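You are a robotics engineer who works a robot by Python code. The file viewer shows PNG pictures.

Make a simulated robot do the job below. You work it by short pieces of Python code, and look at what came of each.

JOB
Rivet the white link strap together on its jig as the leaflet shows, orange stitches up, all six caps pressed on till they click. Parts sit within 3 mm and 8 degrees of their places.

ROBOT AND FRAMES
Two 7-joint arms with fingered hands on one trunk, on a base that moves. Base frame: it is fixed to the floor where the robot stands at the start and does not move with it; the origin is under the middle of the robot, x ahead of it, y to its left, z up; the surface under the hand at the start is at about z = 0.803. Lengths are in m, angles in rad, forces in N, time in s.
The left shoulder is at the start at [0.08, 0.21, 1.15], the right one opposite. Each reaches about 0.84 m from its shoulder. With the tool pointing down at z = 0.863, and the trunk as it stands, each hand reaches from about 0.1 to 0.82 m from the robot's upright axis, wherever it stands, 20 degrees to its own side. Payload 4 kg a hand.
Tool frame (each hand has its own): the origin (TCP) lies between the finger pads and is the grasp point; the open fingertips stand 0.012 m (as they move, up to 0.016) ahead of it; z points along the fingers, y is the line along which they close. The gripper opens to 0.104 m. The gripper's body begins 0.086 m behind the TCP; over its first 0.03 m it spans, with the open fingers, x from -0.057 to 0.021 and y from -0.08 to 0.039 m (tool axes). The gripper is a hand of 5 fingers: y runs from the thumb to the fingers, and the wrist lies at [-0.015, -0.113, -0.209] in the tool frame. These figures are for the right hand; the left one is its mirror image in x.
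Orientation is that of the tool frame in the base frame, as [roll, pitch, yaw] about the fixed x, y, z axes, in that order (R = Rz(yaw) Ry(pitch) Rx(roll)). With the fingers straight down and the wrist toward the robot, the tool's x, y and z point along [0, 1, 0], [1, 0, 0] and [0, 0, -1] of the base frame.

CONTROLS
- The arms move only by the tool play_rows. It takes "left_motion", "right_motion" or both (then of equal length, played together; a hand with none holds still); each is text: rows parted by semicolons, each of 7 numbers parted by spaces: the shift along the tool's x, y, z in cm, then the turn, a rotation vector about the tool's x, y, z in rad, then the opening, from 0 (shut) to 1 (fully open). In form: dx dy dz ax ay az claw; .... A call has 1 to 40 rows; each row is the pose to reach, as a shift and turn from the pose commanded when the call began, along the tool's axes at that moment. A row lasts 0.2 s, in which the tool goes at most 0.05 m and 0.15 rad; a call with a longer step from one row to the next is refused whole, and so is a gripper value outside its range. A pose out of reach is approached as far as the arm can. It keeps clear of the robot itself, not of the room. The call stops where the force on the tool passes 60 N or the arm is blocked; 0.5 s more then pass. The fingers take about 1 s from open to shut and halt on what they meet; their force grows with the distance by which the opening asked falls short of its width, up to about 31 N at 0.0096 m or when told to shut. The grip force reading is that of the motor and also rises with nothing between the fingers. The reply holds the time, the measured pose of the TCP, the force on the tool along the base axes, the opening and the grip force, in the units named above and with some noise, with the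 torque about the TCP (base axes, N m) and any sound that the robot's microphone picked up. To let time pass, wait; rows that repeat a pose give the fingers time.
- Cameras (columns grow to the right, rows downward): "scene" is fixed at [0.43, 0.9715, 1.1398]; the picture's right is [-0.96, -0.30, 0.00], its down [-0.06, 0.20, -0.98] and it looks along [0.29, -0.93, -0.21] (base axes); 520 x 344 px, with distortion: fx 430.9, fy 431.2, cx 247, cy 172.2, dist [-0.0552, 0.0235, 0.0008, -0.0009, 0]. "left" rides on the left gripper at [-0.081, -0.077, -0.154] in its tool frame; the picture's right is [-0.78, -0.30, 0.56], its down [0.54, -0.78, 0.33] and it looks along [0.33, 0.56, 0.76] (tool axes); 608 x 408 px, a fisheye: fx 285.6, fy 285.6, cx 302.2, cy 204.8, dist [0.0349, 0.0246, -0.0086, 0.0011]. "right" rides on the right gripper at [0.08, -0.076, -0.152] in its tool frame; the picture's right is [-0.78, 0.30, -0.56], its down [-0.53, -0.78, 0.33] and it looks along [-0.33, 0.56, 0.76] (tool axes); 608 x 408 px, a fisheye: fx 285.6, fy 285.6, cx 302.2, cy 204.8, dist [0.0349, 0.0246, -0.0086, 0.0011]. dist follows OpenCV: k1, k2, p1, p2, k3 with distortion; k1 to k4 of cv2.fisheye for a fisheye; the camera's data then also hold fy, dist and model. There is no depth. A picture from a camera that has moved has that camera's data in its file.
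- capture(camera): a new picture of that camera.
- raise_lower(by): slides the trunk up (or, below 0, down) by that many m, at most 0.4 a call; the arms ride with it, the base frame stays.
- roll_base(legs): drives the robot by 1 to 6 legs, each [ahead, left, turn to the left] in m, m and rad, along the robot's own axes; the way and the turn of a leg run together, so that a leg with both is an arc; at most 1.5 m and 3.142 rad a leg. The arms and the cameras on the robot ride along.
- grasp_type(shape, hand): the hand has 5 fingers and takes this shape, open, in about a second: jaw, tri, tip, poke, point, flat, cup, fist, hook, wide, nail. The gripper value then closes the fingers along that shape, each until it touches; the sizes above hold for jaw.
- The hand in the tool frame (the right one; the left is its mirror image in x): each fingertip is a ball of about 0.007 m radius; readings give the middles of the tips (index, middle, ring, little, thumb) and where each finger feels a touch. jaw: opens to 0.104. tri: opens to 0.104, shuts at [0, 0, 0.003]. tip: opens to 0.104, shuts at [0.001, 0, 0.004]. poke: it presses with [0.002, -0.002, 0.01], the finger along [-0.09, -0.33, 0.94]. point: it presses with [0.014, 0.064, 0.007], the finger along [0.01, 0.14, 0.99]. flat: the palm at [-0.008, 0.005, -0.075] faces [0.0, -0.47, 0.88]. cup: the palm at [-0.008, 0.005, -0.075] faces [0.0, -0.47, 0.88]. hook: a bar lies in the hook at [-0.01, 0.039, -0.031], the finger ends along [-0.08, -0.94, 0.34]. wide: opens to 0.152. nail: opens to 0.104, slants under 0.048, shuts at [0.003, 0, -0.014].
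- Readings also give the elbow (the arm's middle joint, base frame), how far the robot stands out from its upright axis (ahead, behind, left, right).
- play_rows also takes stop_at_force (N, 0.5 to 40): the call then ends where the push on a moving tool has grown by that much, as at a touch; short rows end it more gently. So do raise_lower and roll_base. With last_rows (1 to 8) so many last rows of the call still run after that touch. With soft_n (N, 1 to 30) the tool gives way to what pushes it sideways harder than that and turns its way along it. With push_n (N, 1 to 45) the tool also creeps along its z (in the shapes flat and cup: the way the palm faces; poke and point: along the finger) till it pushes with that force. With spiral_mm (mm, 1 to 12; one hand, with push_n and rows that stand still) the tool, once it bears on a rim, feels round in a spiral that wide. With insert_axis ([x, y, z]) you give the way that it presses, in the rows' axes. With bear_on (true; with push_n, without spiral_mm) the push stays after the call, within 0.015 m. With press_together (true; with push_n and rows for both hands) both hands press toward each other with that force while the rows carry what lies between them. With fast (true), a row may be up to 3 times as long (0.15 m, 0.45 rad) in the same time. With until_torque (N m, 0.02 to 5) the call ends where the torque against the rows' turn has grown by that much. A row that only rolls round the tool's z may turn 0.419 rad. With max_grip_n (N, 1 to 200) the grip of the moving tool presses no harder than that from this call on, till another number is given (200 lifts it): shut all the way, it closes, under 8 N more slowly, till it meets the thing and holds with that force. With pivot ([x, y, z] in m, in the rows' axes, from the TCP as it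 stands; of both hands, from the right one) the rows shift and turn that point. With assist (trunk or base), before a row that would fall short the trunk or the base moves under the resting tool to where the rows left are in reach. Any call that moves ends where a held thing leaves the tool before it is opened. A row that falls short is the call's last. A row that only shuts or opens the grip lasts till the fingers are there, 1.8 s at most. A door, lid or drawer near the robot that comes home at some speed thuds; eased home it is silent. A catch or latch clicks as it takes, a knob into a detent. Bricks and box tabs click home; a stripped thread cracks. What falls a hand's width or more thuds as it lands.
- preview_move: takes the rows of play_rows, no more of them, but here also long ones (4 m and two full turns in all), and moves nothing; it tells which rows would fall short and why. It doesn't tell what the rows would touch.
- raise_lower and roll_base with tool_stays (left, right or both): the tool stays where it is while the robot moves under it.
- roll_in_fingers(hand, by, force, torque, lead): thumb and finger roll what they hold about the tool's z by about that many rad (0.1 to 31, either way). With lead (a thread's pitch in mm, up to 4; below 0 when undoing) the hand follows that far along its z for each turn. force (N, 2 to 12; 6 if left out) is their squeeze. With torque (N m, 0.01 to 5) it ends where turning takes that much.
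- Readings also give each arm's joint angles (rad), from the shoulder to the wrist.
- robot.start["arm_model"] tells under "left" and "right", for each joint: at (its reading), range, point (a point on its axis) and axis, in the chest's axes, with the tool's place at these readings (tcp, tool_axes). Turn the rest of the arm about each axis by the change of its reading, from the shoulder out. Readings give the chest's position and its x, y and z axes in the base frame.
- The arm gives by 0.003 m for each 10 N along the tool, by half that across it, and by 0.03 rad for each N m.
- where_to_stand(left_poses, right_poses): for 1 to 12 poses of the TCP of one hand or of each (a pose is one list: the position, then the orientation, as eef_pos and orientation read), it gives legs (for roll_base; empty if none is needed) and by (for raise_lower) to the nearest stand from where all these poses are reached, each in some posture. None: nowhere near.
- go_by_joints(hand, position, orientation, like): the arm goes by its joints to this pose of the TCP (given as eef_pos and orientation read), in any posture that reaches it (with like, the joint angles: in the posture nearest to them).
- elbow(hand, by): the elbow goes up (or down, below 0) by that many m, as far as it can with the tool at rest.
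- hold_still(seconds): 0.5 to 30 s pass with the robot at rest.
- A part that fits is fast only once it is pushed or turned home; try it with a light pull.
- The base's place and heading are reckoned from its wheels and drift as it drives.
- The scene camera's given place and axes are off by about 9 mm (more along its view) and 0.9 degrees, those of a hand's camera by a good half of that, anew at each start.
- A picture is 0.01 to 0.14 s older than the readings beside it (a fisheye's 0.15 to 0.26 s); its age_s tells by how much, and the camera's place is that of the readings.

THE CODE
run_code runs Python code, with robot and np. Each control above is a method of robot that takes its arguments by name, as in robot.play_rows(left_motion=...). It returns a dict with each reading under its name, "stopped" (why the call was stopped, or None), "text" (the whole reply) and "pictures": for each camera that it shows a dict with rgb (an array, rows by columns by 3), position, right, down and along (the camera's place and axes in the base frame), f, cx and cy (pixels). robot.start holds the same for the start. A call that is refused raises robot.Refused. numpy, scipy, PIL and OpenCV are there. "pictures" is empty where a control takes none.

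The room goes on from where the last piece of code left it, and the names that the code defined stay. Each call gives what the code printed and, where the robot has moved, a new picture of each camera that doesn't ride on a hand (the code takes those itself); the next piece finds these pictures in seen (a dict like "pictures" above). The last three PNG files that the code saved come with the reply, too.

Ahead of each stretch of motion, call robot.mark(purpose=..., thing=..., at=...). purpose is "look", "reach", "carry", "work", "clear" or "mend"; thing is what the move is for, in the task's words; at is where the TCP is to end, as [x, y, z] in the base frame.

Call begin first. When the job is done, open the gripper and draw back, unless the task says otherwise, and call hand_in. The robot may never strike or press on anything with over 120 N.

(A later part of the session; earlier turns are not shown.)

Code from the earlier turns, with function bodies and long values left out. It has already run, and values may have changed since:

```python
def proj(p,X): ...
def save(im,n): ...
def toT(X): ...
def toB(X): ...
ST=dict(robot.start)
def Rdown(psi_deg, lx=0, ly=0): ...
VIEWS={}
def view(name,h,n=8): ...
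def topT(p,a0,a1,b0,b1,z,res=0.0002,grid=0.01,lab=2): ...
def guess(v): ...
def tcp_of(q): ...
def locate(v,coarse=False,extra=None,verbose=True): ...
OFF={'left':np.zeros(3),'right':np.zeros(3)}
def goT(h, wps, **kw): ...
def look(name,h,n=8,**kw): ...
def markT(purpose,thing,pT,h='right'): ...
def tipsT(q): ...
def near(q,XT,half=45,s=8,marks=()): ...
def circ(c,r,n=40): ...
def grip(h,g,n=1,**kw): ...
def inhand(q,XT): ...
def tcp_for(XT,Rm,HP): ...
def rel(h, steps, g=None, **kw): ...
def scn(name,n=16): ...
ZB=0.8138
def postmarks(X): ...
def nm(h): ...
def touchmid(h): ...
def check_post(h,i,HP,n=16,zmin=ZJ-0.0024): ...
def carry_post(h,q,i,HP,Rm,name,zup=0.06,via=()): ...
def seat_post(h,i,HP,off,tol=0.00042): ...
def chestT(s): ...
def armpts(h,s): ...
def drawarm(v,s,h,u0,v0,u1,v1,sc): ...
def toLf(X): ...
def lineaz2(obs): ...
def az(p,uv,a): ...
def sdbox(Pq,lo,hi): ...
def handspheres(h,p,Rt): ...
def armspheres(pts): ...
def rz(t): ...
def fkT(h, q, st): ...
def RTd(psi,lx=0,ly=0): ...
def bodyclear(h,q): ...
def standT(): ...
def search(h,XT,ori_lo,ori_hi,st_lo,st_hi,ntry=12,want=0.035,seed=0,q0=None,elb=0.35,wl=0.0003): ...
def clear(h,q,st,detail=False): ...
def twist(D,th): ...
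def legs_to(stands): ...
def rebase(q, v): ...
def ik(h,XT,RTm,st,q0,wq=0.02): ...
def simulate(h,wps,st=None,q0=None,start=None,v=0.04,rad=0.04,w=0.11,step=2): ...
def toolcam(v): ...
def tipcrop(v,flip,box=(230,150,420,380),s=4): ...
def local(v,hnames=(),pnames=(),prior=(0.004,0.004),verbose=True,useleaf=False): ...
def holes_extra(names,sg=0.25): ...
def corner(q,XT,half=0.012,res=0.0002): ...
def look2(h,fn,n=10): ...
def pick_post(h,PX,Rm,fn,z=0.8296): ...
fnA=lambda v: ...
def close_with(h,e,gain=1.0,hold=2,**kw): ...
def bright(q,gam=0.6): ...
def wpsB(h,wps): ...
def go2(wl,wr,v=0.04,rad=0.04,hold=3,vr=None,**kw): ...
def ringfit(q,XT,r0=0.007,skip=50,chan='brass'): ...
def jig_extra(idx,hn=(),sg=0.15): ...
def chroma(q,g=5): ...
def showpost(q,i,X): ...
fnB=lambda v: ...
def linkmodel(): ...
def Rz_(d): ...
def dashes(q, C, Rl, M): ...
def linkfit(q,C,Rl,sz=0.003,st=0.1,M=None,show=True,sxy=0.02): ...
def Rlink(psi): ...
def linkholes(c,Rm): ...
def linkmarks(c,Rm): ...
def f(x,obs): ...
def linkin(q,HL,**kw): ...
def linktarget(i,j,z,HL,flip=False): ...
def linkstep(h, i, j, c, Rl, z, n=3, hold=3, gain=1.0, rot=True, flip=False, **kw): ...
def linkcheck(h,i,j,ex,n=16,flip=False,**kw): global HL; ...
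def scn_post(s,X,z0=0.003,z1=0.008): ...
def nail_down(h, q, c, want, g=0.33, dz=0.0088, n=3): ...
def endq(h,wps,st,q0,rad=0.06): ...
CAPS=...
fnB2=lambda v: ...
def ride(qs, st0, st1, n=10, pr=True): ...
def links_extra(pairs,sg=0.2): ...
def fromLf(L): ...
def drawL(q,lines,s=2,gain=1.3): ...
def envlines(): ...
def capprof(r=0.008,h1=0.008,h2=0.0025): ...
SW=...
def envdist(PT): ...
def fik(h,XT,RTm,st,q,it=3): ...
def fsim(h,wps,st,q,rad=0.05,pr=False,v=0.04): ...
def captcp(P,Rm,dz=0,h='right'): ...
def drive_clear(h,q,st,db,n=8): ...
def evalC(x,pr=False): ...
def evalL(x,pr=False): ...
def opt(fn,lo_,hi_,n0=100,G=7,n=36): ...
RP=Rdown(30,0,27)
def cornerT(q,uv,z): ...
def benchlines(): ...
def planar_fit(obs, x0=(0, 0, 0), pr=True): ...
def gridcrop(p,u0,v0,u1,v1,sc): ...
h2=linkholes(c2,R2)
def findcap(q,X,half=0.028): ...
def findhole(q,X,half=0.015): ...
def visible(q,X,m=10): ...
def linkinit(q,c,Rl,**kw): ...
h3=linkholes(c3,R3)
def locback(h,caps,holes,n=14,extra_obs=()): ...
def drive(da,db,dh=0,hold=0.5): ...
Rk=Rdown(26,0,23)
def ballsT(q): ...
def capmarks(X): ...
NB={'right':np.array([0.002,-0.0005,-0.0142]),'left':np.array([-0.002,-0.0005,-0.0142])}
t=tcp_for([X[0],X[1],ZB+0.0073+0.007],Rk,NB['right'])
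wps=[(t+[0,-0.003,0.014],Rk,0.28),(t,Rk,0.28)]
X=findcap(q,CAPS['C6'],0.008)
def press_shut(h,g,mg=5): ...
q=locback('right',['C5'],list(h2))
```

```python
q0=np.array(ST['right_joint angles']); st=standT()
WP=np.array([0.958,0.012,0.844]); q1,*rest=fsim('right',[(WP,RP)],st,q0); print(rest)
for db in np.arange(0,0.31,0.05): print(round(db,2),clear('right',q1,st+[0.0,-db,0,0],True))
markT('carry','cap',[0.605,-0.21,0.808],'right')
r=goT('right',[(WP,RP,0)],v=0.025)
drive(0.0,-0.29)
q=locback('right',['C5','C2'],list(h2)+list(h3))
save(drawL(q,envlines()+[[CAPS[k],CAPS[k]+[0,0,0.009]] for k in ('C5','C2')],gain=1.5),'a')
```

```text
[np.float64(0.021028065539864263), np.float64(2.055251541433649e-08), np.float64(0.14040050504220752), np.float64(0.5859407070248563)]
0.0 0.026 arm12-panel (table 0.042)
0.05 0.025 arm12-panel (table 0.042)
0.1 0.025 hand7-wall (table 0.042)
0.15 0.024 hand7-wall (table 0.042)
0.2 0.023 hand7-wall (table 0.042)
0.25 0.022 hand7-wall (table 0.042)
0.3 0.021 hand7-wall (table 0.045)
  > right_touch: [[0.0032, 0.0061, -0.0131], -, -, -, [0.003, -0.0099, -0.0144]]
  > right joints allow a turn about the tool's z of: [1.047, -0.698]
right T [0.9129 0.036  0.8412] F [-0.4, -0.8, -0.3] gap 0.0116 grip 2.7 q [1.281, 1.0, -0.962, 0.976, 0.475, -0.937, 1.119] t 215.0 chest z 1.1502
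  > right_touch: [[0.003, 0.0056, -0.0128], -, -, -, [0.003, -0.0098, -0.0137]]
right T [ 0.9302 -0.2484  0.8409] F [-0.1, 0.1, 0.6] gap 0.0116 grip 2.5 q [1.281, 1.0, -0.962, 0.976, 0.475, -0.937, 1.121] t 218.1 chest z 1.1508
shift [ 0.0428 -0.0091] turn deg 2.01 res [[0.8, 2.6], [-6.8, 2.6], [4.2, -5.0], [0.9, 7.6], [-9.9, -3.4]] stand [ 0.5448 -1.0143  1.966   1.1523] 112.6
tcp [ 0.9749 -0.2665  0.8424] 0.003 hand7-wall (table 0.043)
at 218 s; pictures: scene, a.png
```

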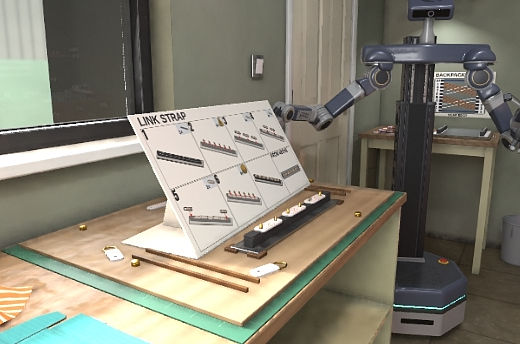

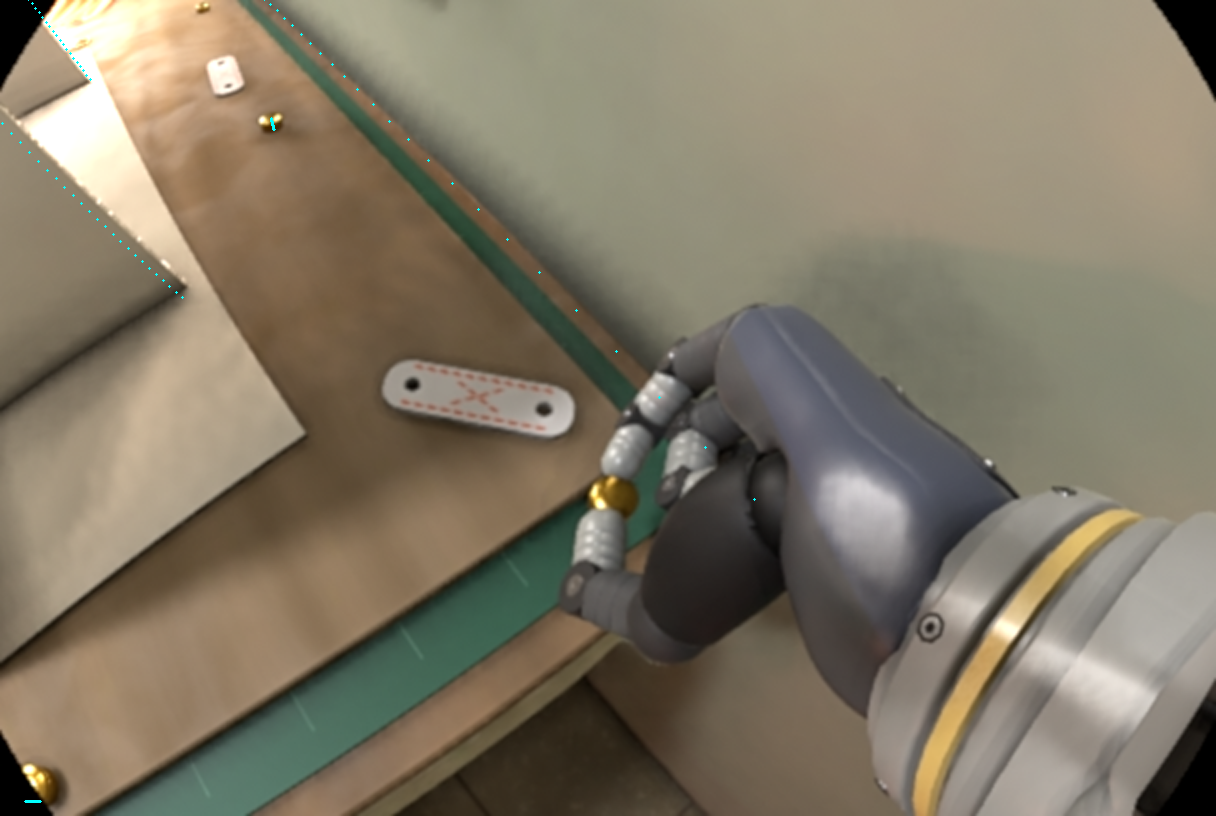

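```python
PLC=np.array([0.8993,-0.1714,0.817]); RBF=np.array([0.8791,-0.0471,0.817]); v=VIEWS[list(VIEWS)[-1]] if isinstance(VIEWS,dict) else None
planar_fit([(v,h3[0],(206,192)),(v,h3[1],(272,204.5)),(v,h2[0],(110.8,31)),(v,h2[1],(114,42.7)),(v,CAPS['C5']+[0,0,0.005],(135,61)),(v,PLC,(152.5,217)),(v,RBF,(92.5,143))])
q=guess(v); q['tcp']=tcp_of(q); print(toT(q['tcp'][0]),clear('right',np.array(ST['right_joint angles']),standT(),True))
PK1=np.array([0.665,-0.213,ZB]); PK2=np.array([0.61,-0.213,ZB])
t=tcp_for([PK2[0],PK2[1],ZB+0.0073+0.006],Rk,NB['right'])
wps=[(t+[0.12,-0.045,0.03],Rk,0),(t+[0.01,-0.002,0.02],Rk,0),(t,Rk,0)]
fsim('right',wps,standT(),np.array(ST['right_joint angles']),pr=2)
```

```text
shift [-0.0148 -0.0014] turn deg -0.78 res [[-0.0, 0.2], [-0.0, 0.6], [-0.7, -0.7], [-0.1, -1.0], [-0.5, -1.2], [-0.1, -0.3], [1.2, 0.3]] stand [ 0.53   -1.0157  1.9524  1.1523] 111.9
[ 0.9702453  -0.27380836  0.8424    ] 0.008 hand7-wall (table 0.044)
0 [ 0.963 -0.276  0.845] e 0.0000 body 0.140 0.016 hand7-wall (table 0.044) [ 1.27  0.99 -0.97  0.99  0.46 -0.95  1.15] elb [ 0.9  -0.72  0.98]
2 [ 0.905 -0.271  0.845] e 0.0000 body 0.136 0.072 arm5-wall (table 0.043) [ 1.2   0.96 -1.    1.09  0.33 -1.06  1.33] elb [ 0.88 -0.71  0.97]
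4 [ 0.833 -0.264  0.844] e 0.0000 body 0.130 0.095 arm5-wall (table 0.043) [ 1.07  0.95 -1.03  1.15  0.22 -1.19  1.51] elb [ 0.86 -0.69  0.97]
6 [ 0.761 -0.257  0.843] e 0.0000 body 0.123 0.069 hand8-panel (table 0.044) [ 0.89  0.97 -1.04  1.13  0.16 -1.31  1.68] elb [ 0.83 -0.66  0.97]
8 [ 0.692 -0.24   0.84 ] e 0.0000 body 0.115 0.040 hand8-panel (table 0.041) [ 0.68  1.03 -1.03  0.99  0.14 -1.35  1.8 ] elb [ 0.79 -0.63  0.99]
10 [ 0.625 -0.214  0.833] e 0.0000 body 0.104 0.059 hand8-panel (table 0.034) [ 0.44  1.12 -1.01  0.71  0.16 -1.29  1.89] elb [ 0.73 -0.6   1.01]
12 [ 0.609 -0.209  0.813] e 0.0000 body 0.098 0.062 hand8-panel (table 0.014) [ 0.37  1.12 -1.01  0.6   0.15 -1.22  1.93] elb [ 0.71 -0.6   1.01]
at 218 s; pictures: none, as the robot has not moved
```

```python
r=goT('right',wps,v=0.04,rad=0.05,hold=3)
q=look(nm('right'),'right',12,coarse=True); save(q['rgb'],'a'); print(ballsT(q))
save(near(q,ballsT(q),half=40,s=11,marks=[tipsT(q)]),'b')
```

```text
> left_mean force: [0.27, 0.12, 0.1]
  > right_mean force: [0.09, 0.11, 0.05]
  > right_touch: [[0.0028, 0.0063, -0.0131], -, -, -, [0.0035, -0.01, -0.0147]]
  > right joints allow a turn about the tool's z of: [0.349, -1.396]
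right T [ 0.5663 -0.1995  0.8136] F [0.1, 0.5, -0.4] gap 0.0116 grip 3.3 q [0.384, 1.1, -0.972, 0.653, 0.117, -1.255, 1.918] t 222.1 chest z 1.1512
loc n=14 med 0.07 px; tcp T [ 0.6093 -0.2107  0.8148] vs reading mm [ 1.   1.2 -0.3] rot mrad [-0.3  2.8  0.5] sd mm 0.54
[ 0.60781628 -0.21371689  0.82918992]
crop origin 263 207 scale 11
at 222 s; pictures: scene, a.png, b.png
```

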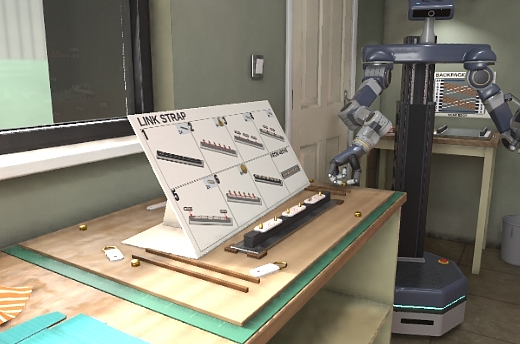

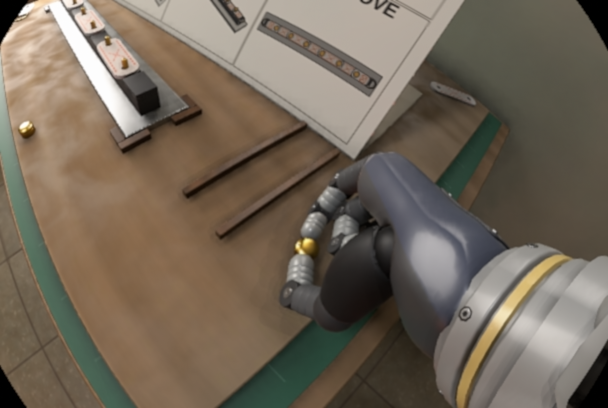

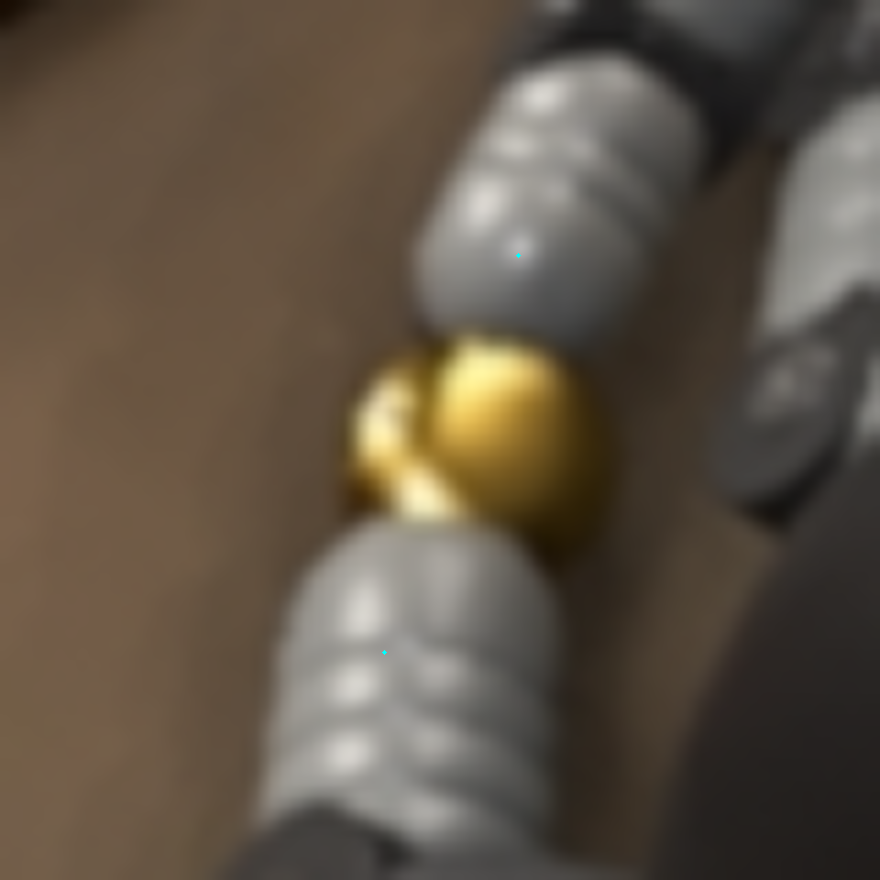

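```python
r=rel('right',[(0,0,-0.002),(0,0,-0.005),(0,0,-0.007),(0,0,-0.0075),(0,0,-0.0075)])
markT('clear','cap',[0.61,-0.21,0.84],'right')
r=rel('right',[(0,0,0,0.16),(0,0,0,0.28),(0,0,0.0005,0.28),(0,0,0.008,0.28),(0.003,-0.002,0.02,0.28),(0.006,-0.004,0.026,0.28),(0.006,-0.004,0.026,0.28)])
q=look(nm('right'),'right',12); X=findcap(q,PK2,0.015); print(X); CAPS['C6']=X
save(near(q,X+[0,0,0.005],half=30,s=12,marks=capmarks(X)),'b')
markT('reach','cap',[0.973,0.098,0.808],'right')
OFF['right']*=0
WP=np.array([0.956,-0.265,0.846])
r=goT('right',[([0.72,-0.255,0.846],Rk,0.28),(WP,RP,0.28)],v=0.04,rad=0.05)
drive(0.002,0.17)
q=locback('right',['C5'],list(h2))
save(drawL(q,envlines()+[[CAPS[k],CAPS[k]+[0,0,0.009]] for k in ('C5','C2')],gain=1.5),'a')
```

```text
> right_touch: [[0.003, 0.0061, -0.013], -, -, -, [0.0032, -0.0088, -0.014]]
  > right joints allow a turn about the tool's z of: [0.349, -1.396]
right T [ 0.5666 -0.1995  0.8059] F [-0.3, 0.3, 1.5] gap 0.0119 grip 3.0 q [0.375, 1.094, -0.972, 0.63, 0.112, -1.234, 1.925] t 223.2 chest z 1.1512
  > right joints allow a turn about the tool's z of: [0.524, -1.396]
right T [ 0.5716 -0.2026  0.8318] F [0.2, -0.6, 0.1] gap 0.0297 grip 0.2 q [0.429, 1.112, -0.997, 0.735, 0.145, -1.312, 1.901] t 225.5 chest z 1.1493
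loc n=19 med 0.07 px; tcp T [ 0.6159 -0.2146  0.832 ] vs reading mm [ 2.3  0.7 -1.3] rot mrad [-0.4  2.  -1.6] sd mm 0.43
[ 0.6108219  -0.21534603  0.8138    ]
crop origin 260 232 scale 12
  > right joints allow a turn about the tool's z of: [1.047, -0.698]
right T [ 0.9165 -0.2404  0.8433] F [-0.5, 0.3, 0.7] gap 0.0297 grip 0.1 q [1.234, 1.005, -0.951, 0.967, 0.426, -0.958, 1.187] t 228.8 chest z 1.15
right T [ 0.9125 -0.0668  0.8435] F [0.0, 0.3, -0.5] gap 0.0297 grip 0.2 q [1.236, 1.004, -0.949, 0.969, 0.429, -0.955, 1.185] t 231.4 chest z 1.1504
shift [-0.0234  0.0086] turn deg -1.24 res [[0.1, 0.7], [-0.6, -0.4], [0.3, -0.7]] stand [ 0.5065 -0.8323  1.9277  1.1519] 110.4
tcp [ 0.9518 -0.0925  0.845 ] 0.021 hand14-panel (table 0.045)
at 231 s; pictures: scene, b.png, a.png
```

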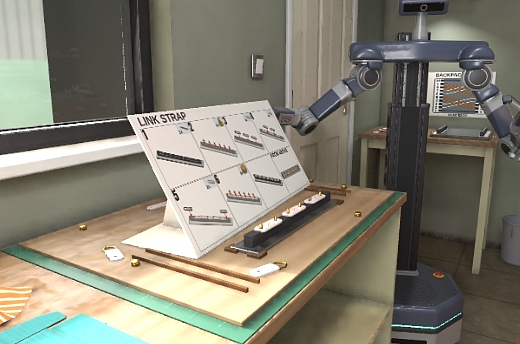

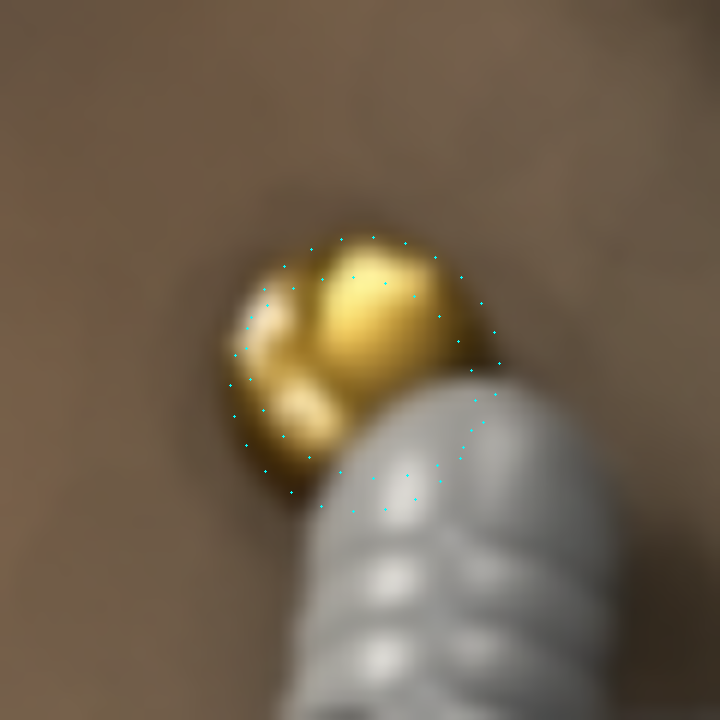

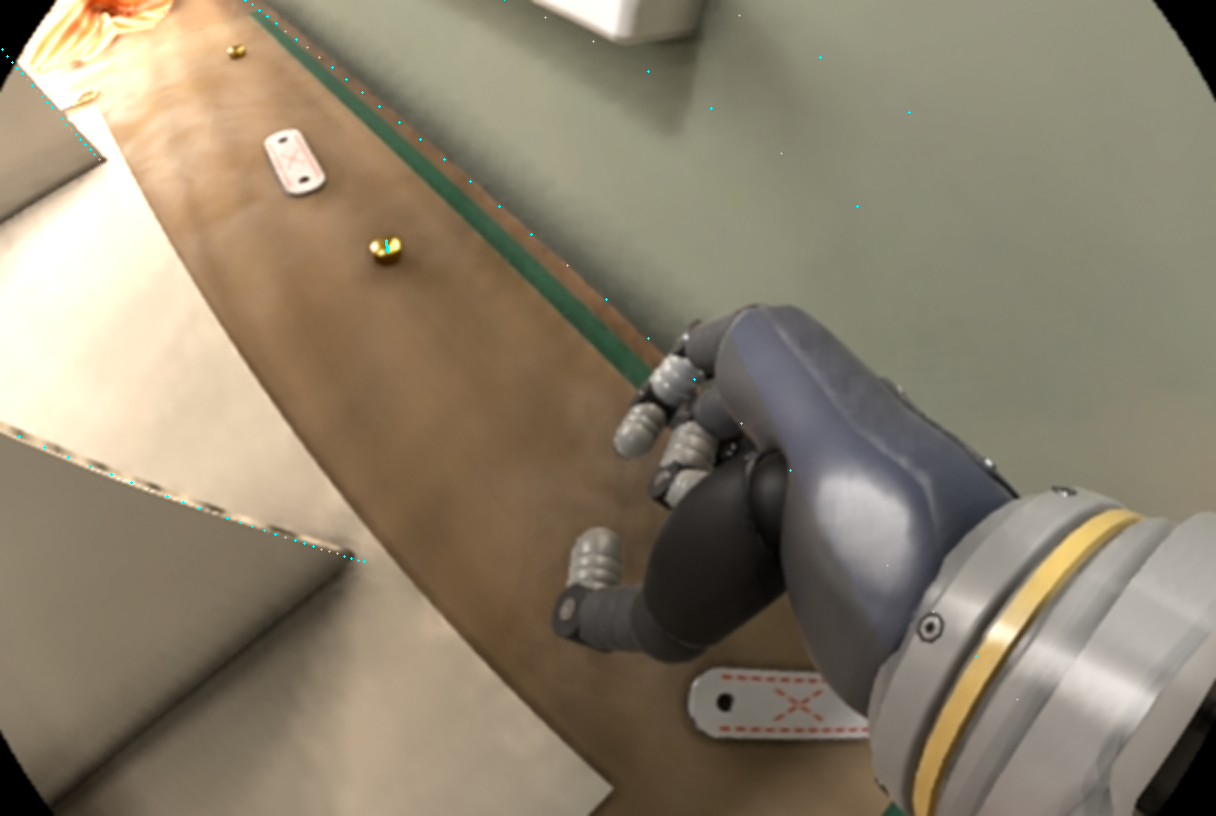

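```python
v=VIEWS[list(VIEWS)[-1]]
planar_fit([(v,h3[0],(362.5,351)),(v,h2[0],findhole(q,h2[0])),(v,h2[1],findhole(q,h2[1])),(v,CAPS['C5']+[0,0,0.005],proj(q,toB(findcap(q,CAPS['C5'])+[0,0,0.005]))),(v,PLC,(306,394)),(v,RBF,(177,277))])
q=guess(v); q['tcp']=tcp_of(q); pT=toT(q['tcp'][0]); print(pT,clear('right',np.array(ST['right_joint angles']),standT(),True))
drive(0.962-pT[0],0.08-pT[1])
q=locback('right',['C5'],list(h2))
X=findcap(q,CAPS['C5'],0.015); print(X,inhand(q,X)*1000)
save(drawL(q,envlines()+[[CAPS[k],CAPS[k]+[0,0,0.009]] for k in ('C5',)],gain=1.5),'a')
Rk=Rdown(24,0,23); t=tcp_for([X[0]-0.0005,X[1],ZB+0.0073+0.006],Rk,NB['right'])
wps=[(t+[0,-0.003,0.014],Rk,0.28),(t,Rk,0.28)]
fsim('right',wps,standT(),np.array(ST['right_joint angles']),pr=1)
```

```text
shift [ 0.0217 -0.0095] turn deg 1.22 res [[-0.8, -0.4], [0.4, -0.7], [0.5, -0.7], [-1.2, 1.6], [0.1, -0.3], [0.5, 1.6]] stand [ 0.5282 -0.8418  1.9491  1.1519] 111.7
[ 0.95755469 -0.09264523  0.845     ] 0.025 hand7-wall (table 0.045)
right T [0.9105 0.1031 0.8443] F [0.3, 0.2, 0.1] gap 0.0297 grip 0.1 q [1.236, 1.004, -0.949, 0.969, 0.429, -0.955, 1.185] t 234.1 chest z 1.1512
shift [0.0018 0.001 ] turn deg 0.14 res [[0.1, 0.2], [-0.1, -0.2]] stand [ 0.5358 -0.6707  1.9516  1.1527] 111.8
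tcp [0.9617 0.0792 0.8458] 0.022 hand7-wall (table 0.046)
[0.97657429 0.09283392 0.8138    ] [-10.62705519  19.78130386  30.45225226]
0 [0.965 0.079 0.846] e 0.0000 body 0.140 0.022 hand7-wall (table 0.044) [ 1.22  1.01 -0.95  0.95  0.42 -0.96  1.2 ] elb [ 0.9  -0.37  0.98]
1 [0.968 0.084 0.84 ] e 0.0000 body 0.140 0.020 hand7-wall (table 0.039) [ 1.19  1.03 -0.95  0.9   0.39 -0.96  1.23] elb [ 0.89 -0.36  0.99]
2 [0.974 0.092 0.829] e 0.0000 body 0.140 0.019 hand7-wall (table 0.029) [ 1.12  1.06 -0.95  0.79  0.36 -0.96  1.29] elb [ 0.89 -0.34  1.  ]
3 [0.975 0.095 0.818] e 0.0000 body 0.139 0.018 hand7-wall (table 0.019) [ 1.1   1.06 -0.96  0.73  0.35 -0.93  1.3 ] elb [ 0.88 -0.34  1.  ]
4 [0.975 0.096 0.813] e 0.0000 body 0.138 0.018 hand7-wall (table 0.014) [ 1.09  1.06 -0.96  0.72  0.35 -0.91  1.31] elb [ 0.88 -0.34  1.  ]
at 234 s; pictures: scene, a.png
```

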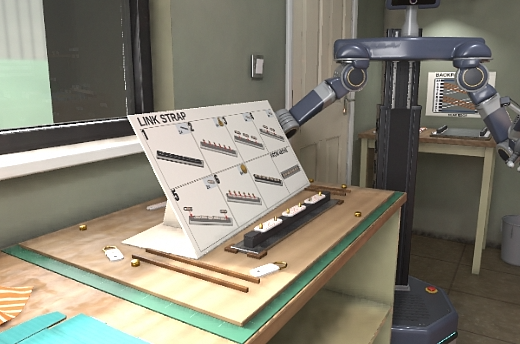

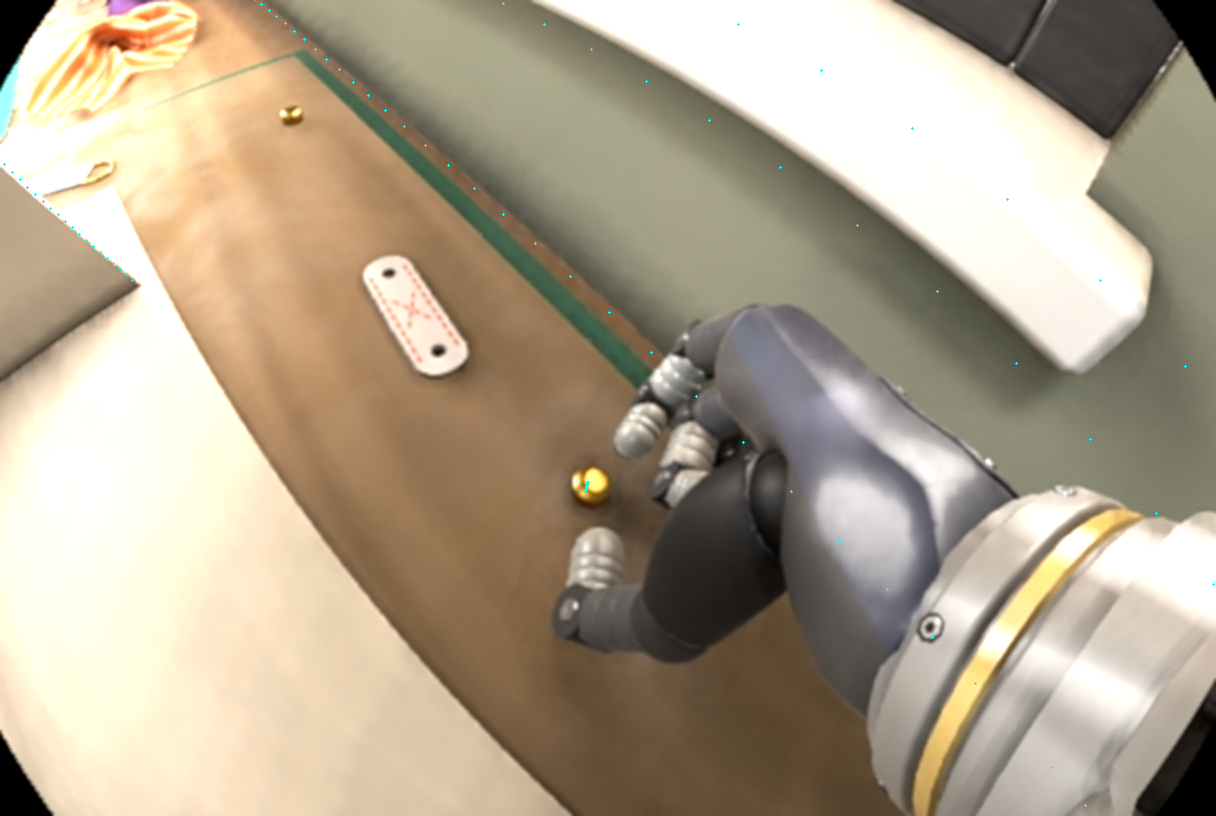

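```python
CAPS['C5']=X
r=goT('right',wps,v=0.015,rad=0.01,hold=3)
def rawlook(h,n=12):
    v=view(nm(h),h,n); q=guess(v); q['position']=q['position']+OFF[h]; q['tcp']=tcp_of(q); return q
q=rawlook('right')
X=findcap(q,CAPS['C5'],0.008); e=X-ballsT(q); print(X,'cap minus balls mm',(e*1000).round(1))
save(near(q,X+[0,0,0.005],half=40,s=11,marks=capmarks(X)+[tipsT(q)]),'a')
```

```text
> left_mean force: [-0.15, 0.04, 0.16]
  > right_mean force: [-0.03, -0.39, 0.26]
  > right joints allow a turn about the tool's z of: [0.698, -0.698]
right T [0.9231 0.1198 0.8116] F [-0.5, -0.7, 0.3] gap 0.0297 grip 0.0 q [1.1, 1.054, -0.941, 0.728, 0.346, -0.911, 1.293] t 236.1 chest z 1.1512
[0.97676523 0.0912112  0.8138    ] cap minus balls mm [  0.7  -0.3 -13.5]
crop origin 265 209 scale 11
at 236 s; pictures: scene, a.png
```

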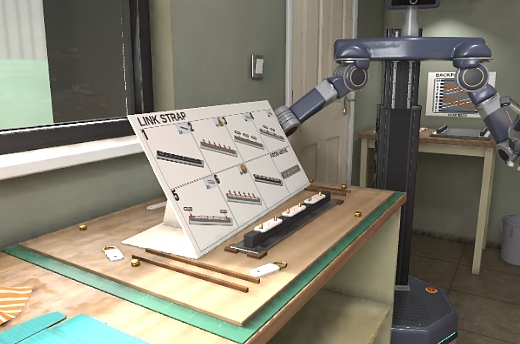

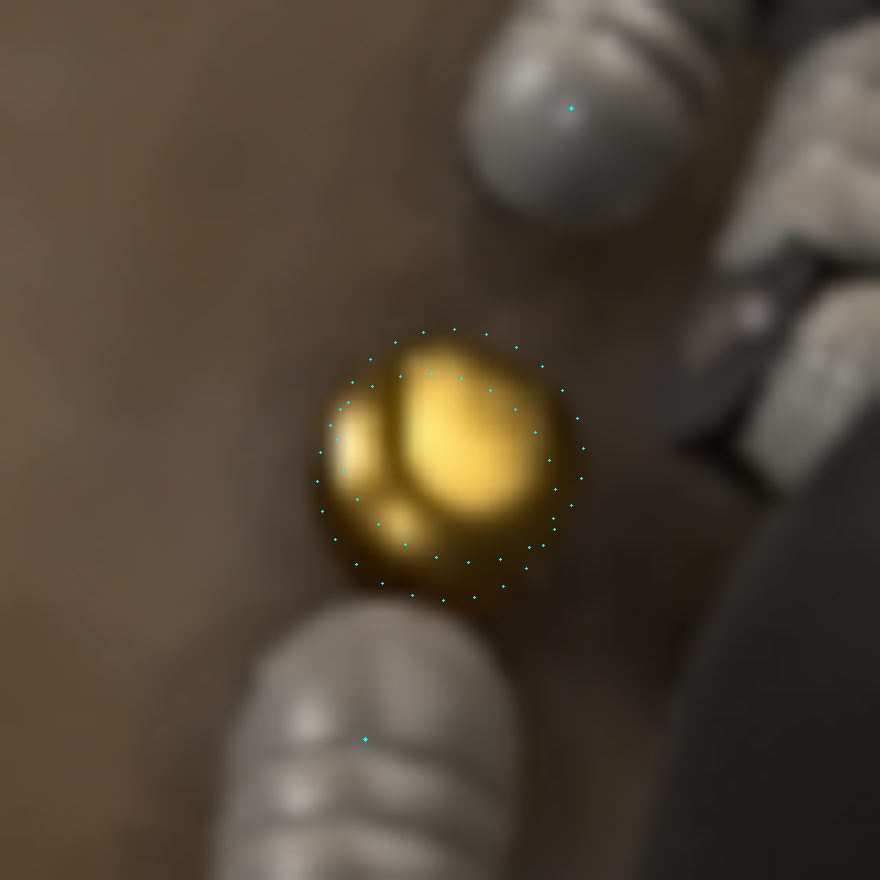

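```python
r=rel('right',[(0.0003,-0.0006,-0.002),(0.0005,-0.001,-0.004),(0.0005,-0.001,-0.0054)])
press_shut('right',0.28)
markT('carry','cap',[0.665,-0.21,0.808],'right')
r=rel('right',[(0,0,0),(0,0,0.0005),(0,0,0.002),(0,0,0.005),(-0.001,-0.001,0.009),(-0.002,-0.002,0.012),(-0.002,-0.002,0.012)]); print(ST['right_fingertips'])
q=locback('right',[],list(h2))
save(near(q,ballsT(q),half=40,s=11,marks=[tipsT(q)]),'a')
```

```text
> right_touch: [-, -, -, -, [-0.0023, -0.0246, -0.0082]]
  > right joints allow a turn about the tool's z of: [0.698, -0.698]
right T [0.9245 0.1204 0.8051] F [-0.3, -0.3, 2.3] gap 0.0297 grip 0.0 q [1.1, 1.047, -0.941, 0.724, 0.34, -0.901, 1.293] t 236.8 chest z 1.1513
  > left_mean force: [-0.26, -0.01, 0.1]
  > right_mean force: [-0.16, 0.05, 2.26]
  > right_touch: [-, -, -, -, [-0.0018, -0.0245, -0.0066]]
  > right joints allow a turn about the tool's z of: [0.698, -0.698]
right T [0.9245 0.1199 0.8051] F [0.4, 1.0, 1.7] gap 0.0297 grip 0.0 q [1.1, 1.047, -0.941, 0.723, 0.344, -0.902, 1.292] t 237.8 chest z 1.1512
[[0.002, 0.0218, -0.0144], [0.0019, -0.0212, -0.0156]]
  > left_mean force: [0.16, -0.07, -0.06]
  > right_mean force: [-0.36, -0.29, 2.24]
  > right_touch: [[0.0003, 0.0116, -0.0099], -, -, -, [0.0009, -0.0152, -0.011]]
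  > right joints allow a turn about the tool's z of: [0.698, -0.698]
right T [0.9245 0.12   0.8048] F [1.3, 0.2, 2.3] gap 0.015 grip 1.5 q [1.1, 1.047, -0.941, 0.723, 0.34, -0.901, 1.293] t 238.7 chest z 1.1512
[[0.0035, 0.0121, -0.0136], [0.0038, -0.0168, -0.0155]]
  > right_touch: [[0.0023, 0.0073, -0.0126], -, -, -, [0.0039, -0.0086, -0.0136]]
  > right joints allow a turn about the tool's z of: [0.698, -0.698]
right T [0.9234 0.1189 0.8168] F [0.7, 0.5, -0.4] gap 0.0113 grip 3.8 q [1.108, 1.052, -0.935, 0.757, 0.34, -0.934, 1.292] t 240.3 chest z 1.1512
[[0.0035, 0.0121, -0.0136], [-0.0074, -0.0046, -0.0527], [-0.024, -0.006, -0.0611], [-0.0359, -0.007, -0.0672], [0.0028, -0.0143, -0.0151]]
shift [-0.0019 -0.0003] turn deg -0.03 res [[0.2, 0.4], [-0.1, -0.3]] stand [ 0.5339 -0.6709  1.9511  1.1527] 111.8
tcp [0.9737 0.094  0.8183] 0.019 hand7-wall (table 0.021)
crop origin 265 205 scale 11
at 240 s; pictures: scene, a.png
```

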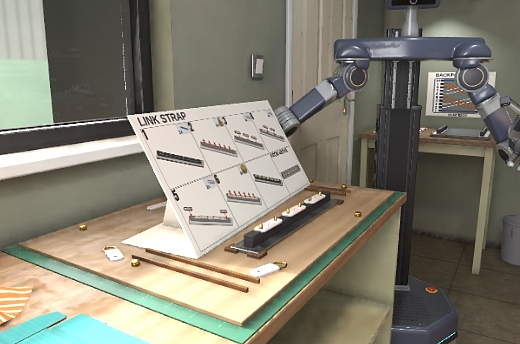

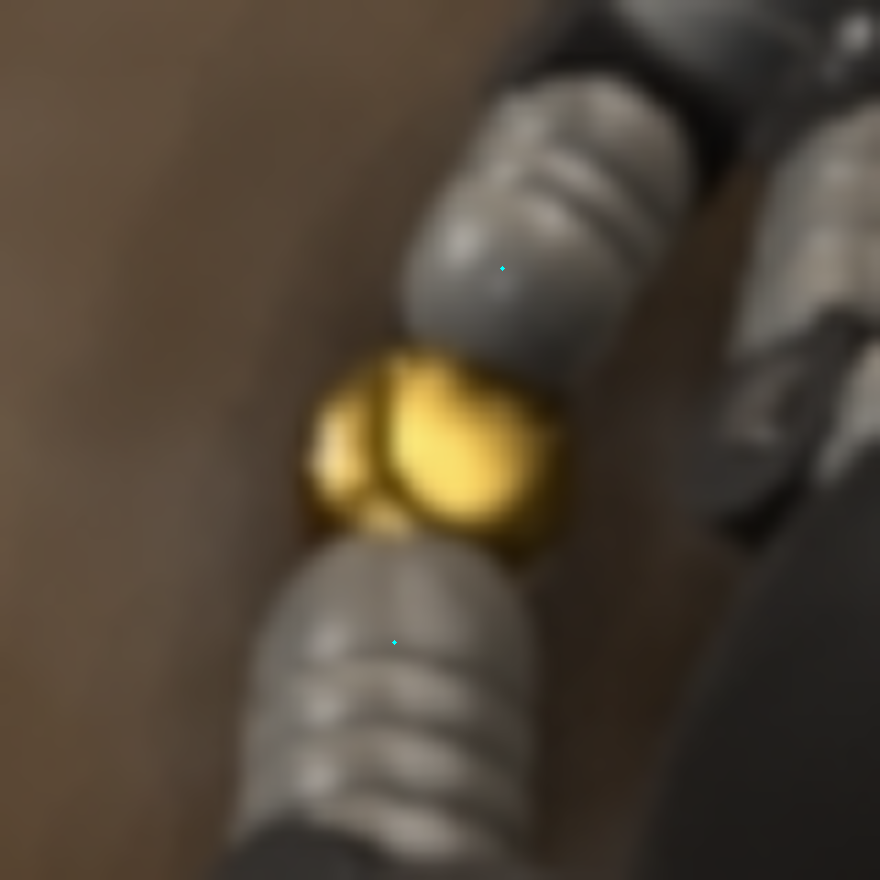

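```python
WP=np.array([0.957,0.075,0.845])
r=goT('right',[(WP,RP,0)],v=0.025)
drive(-0.005,-0.17)
v=view(nm('right'),'right',14); q=guess(v)
save(drawL(q,envlines()+[[PLC,PLC+[0,0,0.004]],[h3[0],h3[1]],[h2[0],h2[1]]],gain=1.5),'a')
```

```text
> right_touch: [[0.002, 0.0065, -0.0118], -, -, -, [0.0035, -0.0092, -0.0141]]
  > right joints allow a turn about the tool's z of: [1.047, -0.698]
right T [0.9071 0.0972 0.8439] F [0.3, -0.6, -0.7] gap 0.0113 grip 2.9 q [1.237, 0.979, -0.929, 1.005, 0.394, -0.981, 1.187] t 241.6 chest z 1.1512
  > right_touch: [[0.0018, 0.0068, -0.0116], -, -, -, [0.0028, -0.0094, -0.0146]]
right T [ 0.9077 -0.0704  0.844 ] F [0.1, -1.0, 0.3] gap 0.0118 grip 3.1 q [1.237, 0.979, -0.929, 1.005, 0.394, -0.981, 1.187] t 244.2 chest z 1.1505
at 244 s; pictures: scene, a.png
```

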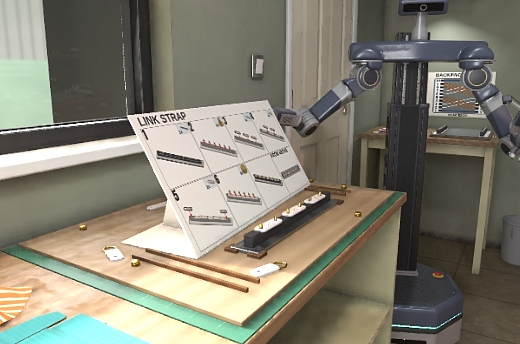

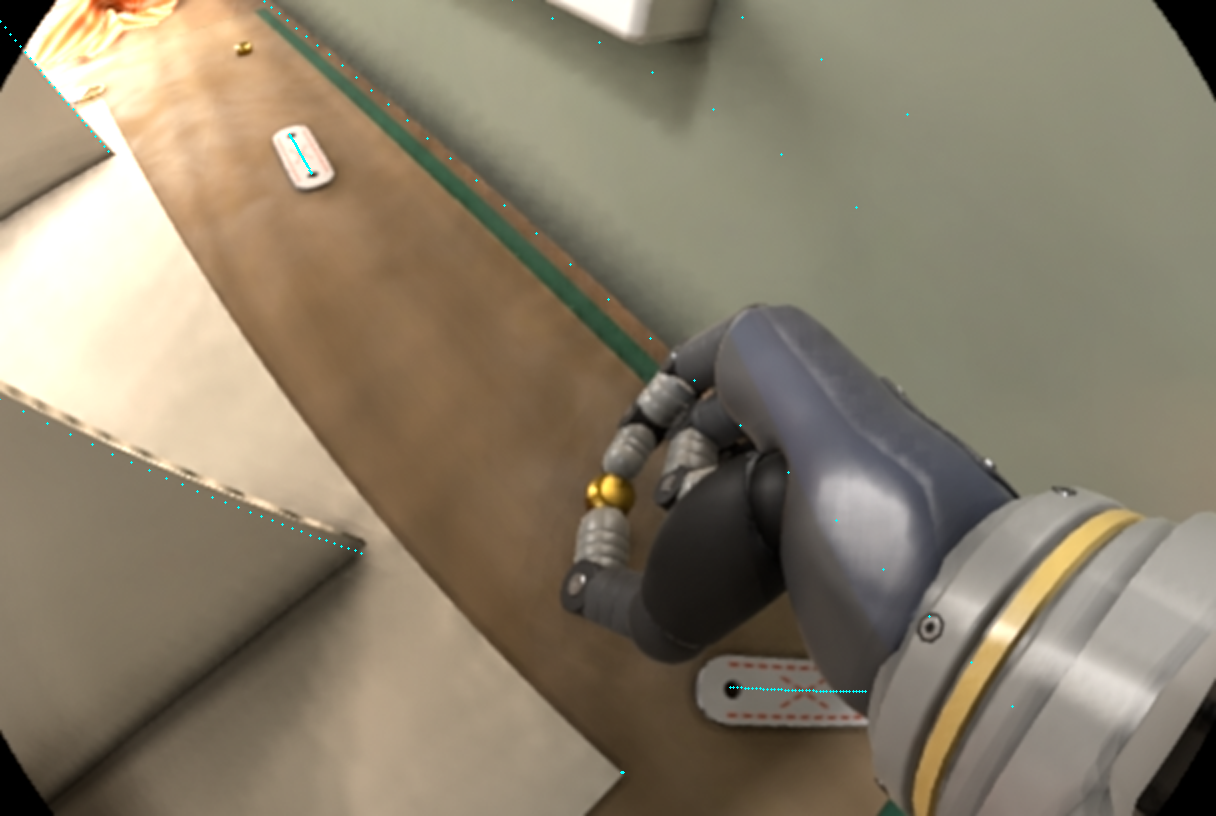

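```python
drive(-0.004,-0.175,hold=0)
t=tcp_for([PK1[0],PK1[1],ZB+0.0073+0.007],Rk,NB['right'])
wps=[(t+[0.10,-0.05,0.03],Rk,0),(t+[0.008,-0.003,0.02],Rk,0),(t,Rk,0)]
fsim('right',wps,standT(),np.array(ST['right_joint angles']),pr=2)
r=goT('right',wps,v=0.04,rad=0.05,hold=3)
v=view(nm('right'),'right',14); q=locate(v,coarse=True); save(q['rgb'],'a'); print(ballsT(q))
```

```text
> right_touch: [[0.0018, 0.0071, -0.0119], -, -, -, [0.0028, -0.0089, -0.0138]]
right T [ 0.9087 -0.243   0.8434] F [-0.8, 0.7, -0.5] gap 0.0118 grip 3.3 q [1.236, 0.979, -0.929, 1.005, 0.394, -0.981, 1.187] t 246.3 chest z 1.1515
0 [ 0.94  -0.267  0.848] e 0.0000 body 0.137 0.040 hand7-wall (table 0.046) [ 1.23  0.97 -0.93  1.02  0.38 -1.    1.21] elb [ 0.88 -0.71  0.97]
2 [ 0.883 -0.264  0.847] e 0.0000 body 0.132 0.087 arm5-wall (table 0.045) [ 1.15  0.94 -0.96  1.11  0.26 -1.12  1.39] elb [ 0.87 -0.7   0.97]
4 [ 0.811 -0.261  0.845] e 0.0000 body 0.126 0.096 hand12-panel (table 0.045) [ 1.    0.94 -0.99  1.15  0.16 -1.27  1.58] elb [ 0.84 -0.68  0.97]
6 [ 0.742 -0.247  0.842] e 0.0000 body 0.119 0.053 hand8-panel (table 0.042) [ 0.81  0.98 -0.99  1.06  0.11 -1.34  1.73] elb [ 0.81 -0.65  0.98]
8 [ 0.679 -0.216  0.834] e 0.0000 body 0.110 0.022 hand8-panel (table 0.035) [ 0.58  1.07 -0.97  0.82  0.12 -1.3   1.83] elb [ 0.76 -0.61  1.  ]
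10 [ 0.664 -0.209  0.814] e 0.0000 body 0.106 0.019 hand8-panel (table 0.015) [ 0.51  1.07 -0.98  0.71  0.11 -1.24  1.87] elb [ 0.74 -0.61  1.  ]
  > left_mean force: [0.03, 0.23, 0.18]
  > right_mean force: [0.4, -0.19, -0.32]
  > right_touch: [[0.002, 0.0062, -0.012], -, -, -, [0.0023, -0.0091, -0.0134]]
  > right joints allow a turn about the tool's z of: [0.524, -1.396]
right T [ 0.6244 -0.1945  0.8137] F [-0.5, -0.5, -0.4] gap 0.0118 grip 3.4 q [0.525, 1.066, -0.977, 0.738, 0.11, -1.241, 1.864] t 249.9 chest z 1.1507
loc n=17 med 0.08 px; tcp T [ 0.6642 -0.2082  0.8153] vs reading mm [0.1 0.7 0.1] rot mrad [ 0.3  3.1 -0.9] sd mm 0.38
[ 0.66435652 -0.21121064  0.82969646]
at 250 s; pictures: scene, a.png
```

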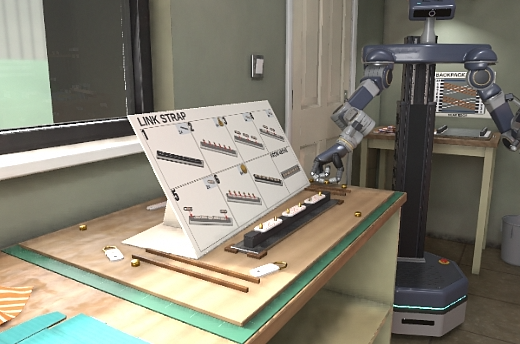

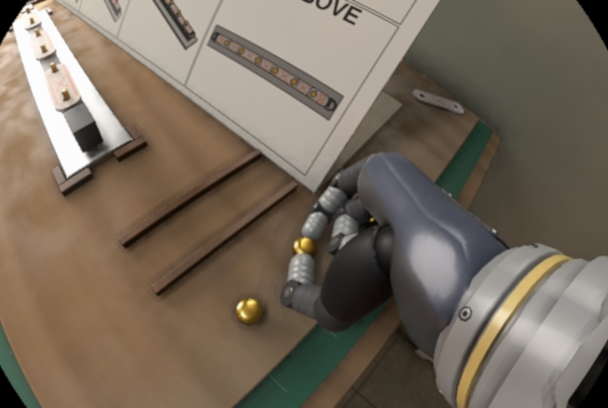

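```python
r=rel('right',[(0,0,-0.002),(0,0,-0.005),(0,0,-0.0072),(0,0,-0.0078),(0,0,-0.0078)])
markT('clear','cap',[0.665,-0.225,0.85],'right')
r=rel('right',[(0,0,0,0.16),(0,0,0,0.27),(0,0,0.0005,0.27),(0,0,0.008,0.27),(-0.001,-0.003,0.02,0.27),(-0.002,-0.01,0.033,0.3),(-0.002,-0.018,0.04,0.35),(-0.002,-0.02,0.042,0.36),(-0.002,-0.02,0.042,0.36)])
v=view(nm('right'),'right',16); q=locate(v); rebase(q,v); OFF['right']*=0
for cn,P_ in (('C5',PK1),('C6',CAPS['C6'])):
    CAPS[cn]=findcap(q,P_,0.015); print(cn,CAPS[cn])
save(q['rgb'],'a')
qC=np.array(ST['right_joint angles'])
_e1=envdist
def envdist(PT):
    D=_e1(PT); Q=PT.copy(); Q[:,0]-=0.017*(PT[:,1]-0.45)
    D[:,2]=sdbox(Q,[1.040,0.0,0.952],[1.2,1.4,0.99]); return D
cz=standT()[3]
xL=opt(evalL,np.array([0.62,-1.12,112,cz,20,20,0.94,0.84,9,22,-0.66]),np.array([0.70,-1.0,132,cz+1e-4,45,30,0.99,0.86,12.5,26,-0.605]))
evalL(xL,2)
xL2=opt(evalL,np.array([0.62,-1.12,112,1.05,20,20,0.94,0.84,9,22,-0.66]),np.array([0.70,-1.0,132,cz,45,30,0.99,0.86,12.5,26,-0.605]))
evalL(xL2,2)
```

```text
> right_touch: [[0.0016, 0.0071, -0.0123], -, -, -, [0.0031, -0.0089, -0.0142]]
  > right joints allow a turn about the tool's z of: [0.524, -1.396]
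right T [ 0.625  -0.1955  0.8071] F [0.2, 0.4, 1.3] gap 0.0119 grip 2.9 q [0.524, 1.054, -0.979, 0.728, 0.101, -1.225, 1.873] t 251.0 chest z 1.1507
  > right joints allow a turn about the tool's z of: [0.698, -1.396]
right T [ 0.6252 -0.2139  0.847 ] F [1.0, -0.3, 0.0] gap 0.0365 grip 0.1 q [0.588, 1.045, -0.963, 0.935, 0.098, -1.386, 1.834] t 253.8 chest z 1.1507
loc n=29 med 0.08 px; tcp T [ 0.6632 -0.2282  0.8483] vs reading mm [-1.1  0.2 -0.2] rot mrad [0.3 0.4 0.3] sd mm 0.22
MB yaw deg -1.94 tilt [0.0004 0.0004] t [ 0.0459 -0.0042  0.0015] stand [ 0.5247 -1.0114  1.9545  1.1522]
C5 [ 0.66606447 -0.21157497  0.8138    ]
C6 [ 0.61007718 -0.21491811  0.8138    ]
0.0172 [0.657, -1.12, 123.01, 1.152, 31.128, 27.319, 0.959, 0.856, 12.378, 22.754, -0.607]
0 [0.959 0.232 0.855] e 0.0000 body 0.140 0.028 hand4-sill (table 0.052) [ 1.13  1.07 -0.86  0.81  0.29 -0.99  1.36] elb [ 0.94 -0.22  1.  ]
2 [0.963 0.222 0.842] e 0.0000 body 0.138 0.023 arm12-panel (table 0.042) [ 1.08  1.06 -0.88  0.79  0.18 -1.09  1.54] elb [ 0.93 -0.21  1.  ]
4 [0.967 0.216 0.823] e 0.0000 body 0.135 0.016 arm12-panel (table 0.024) [ 1.01  1.08 -0.89  0.69  0.1  -1.16  1.71] elb [ 0.91 -0.2   1.  ]
6 [0.967 0.222 0.807] e 0.0000 body 0.134 0.016 arm9-rib (table 0.008) [ 0.97  1.08 -0.88  0.6   0.1  -1.1   1.73] elb [ 0.91 -0.19  1.  ]
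q0 [ 1.13  1.07 -0.86  0.8   0.3  -0.98  1.33] drive 0.01589504554476623 0.015668206971023127 1.4130581063659485e-08 0.5605594793878848 0.13370518926617986
0.018 [0.646, -1.12, 112.957, 1.099, 29.817, 23.776, 0.962, 0.848, 12.26, 25.68, -0.605]
0 [0.962 0.233 0.847] e 0.0000 body 0.133 0.029 hand7-wall (table 0.047) [ 0.82  1.23 -0.85  0.64  0.32 -1.07  1.35] elb [ 0.94 -0.2   0.99]
2 [0.964 0.223 0.838] e 0.0000 body 0.131 0.024 arm12-panel (table 0.038) [ 0.82  1.2  -0.87  0.68  0.23 -1.15  1.55] elb [ 0.93 -0.21  0.98]
4 [0.967 0.217 0.822] e 0.0000 body 0.128 0.019 arm12-panel (table 0.021) [ 0.78  1.18 -0.89  0.66  0.15 -1.2   1.73] elb [ 0.93 -0.2   0.97]
6 [0.967 0.223 0.808] e 0.0000 body 0.127 0.016 arm9-rib (table 0.006) [ 0.75  1.18 -0.89  0.58  0.15 -1.14  1.74] elb [ 0.92 -0.2   0.97]
q0 [ 0.82  1.24 -0.85  0.63  0.34 -1.06  1.33] drive 0.01761429784427332 0.01625958541245518 1.0662720995248065e-08 0.5425512171136162 0.12674814803466156
at 254 s; pictures: scene, a.png
```

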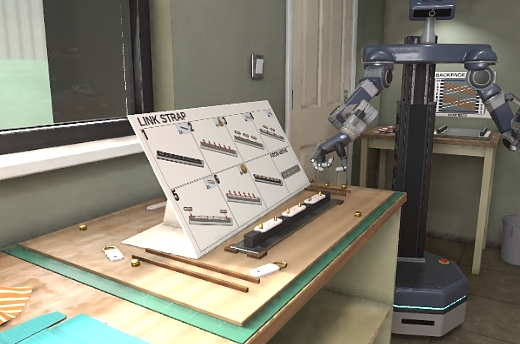

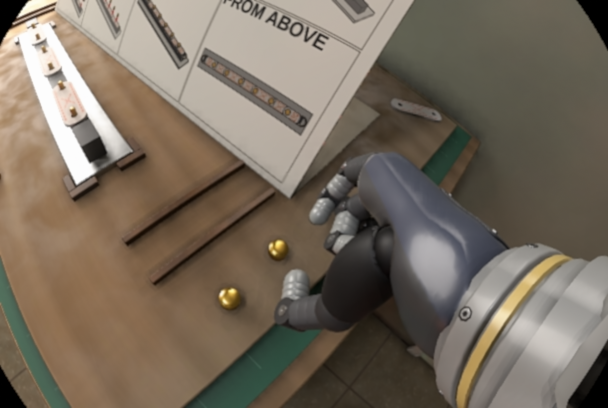

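```python
vl=view(nm('left'),'left',20); ql2=guess(vl); b=dict(ql2); b['rgb']=np.clip(ql2['rgbf']*1.6,0,255).astype(np.uint8); b['rgbf']=ql2['rgbf']*1.6
save(topT(b,0.3,1.2,-1.0,-0.1,0.0,res=0.001,grid=0.05,lab=2),'a')
s=scn(nm('scene'),12)
L=[[[a_,b_,0.7],[a_,b_,1.4]] for a_,b_ in ((1.025,-0.70),(1.025,-0.76))]
save(drawL(s,L+[[SW-[0,0,.05],SW+[0,0,.05]]],gain=1),'b')
```

```text
at 254 s; pictures: a.png, b.png
```

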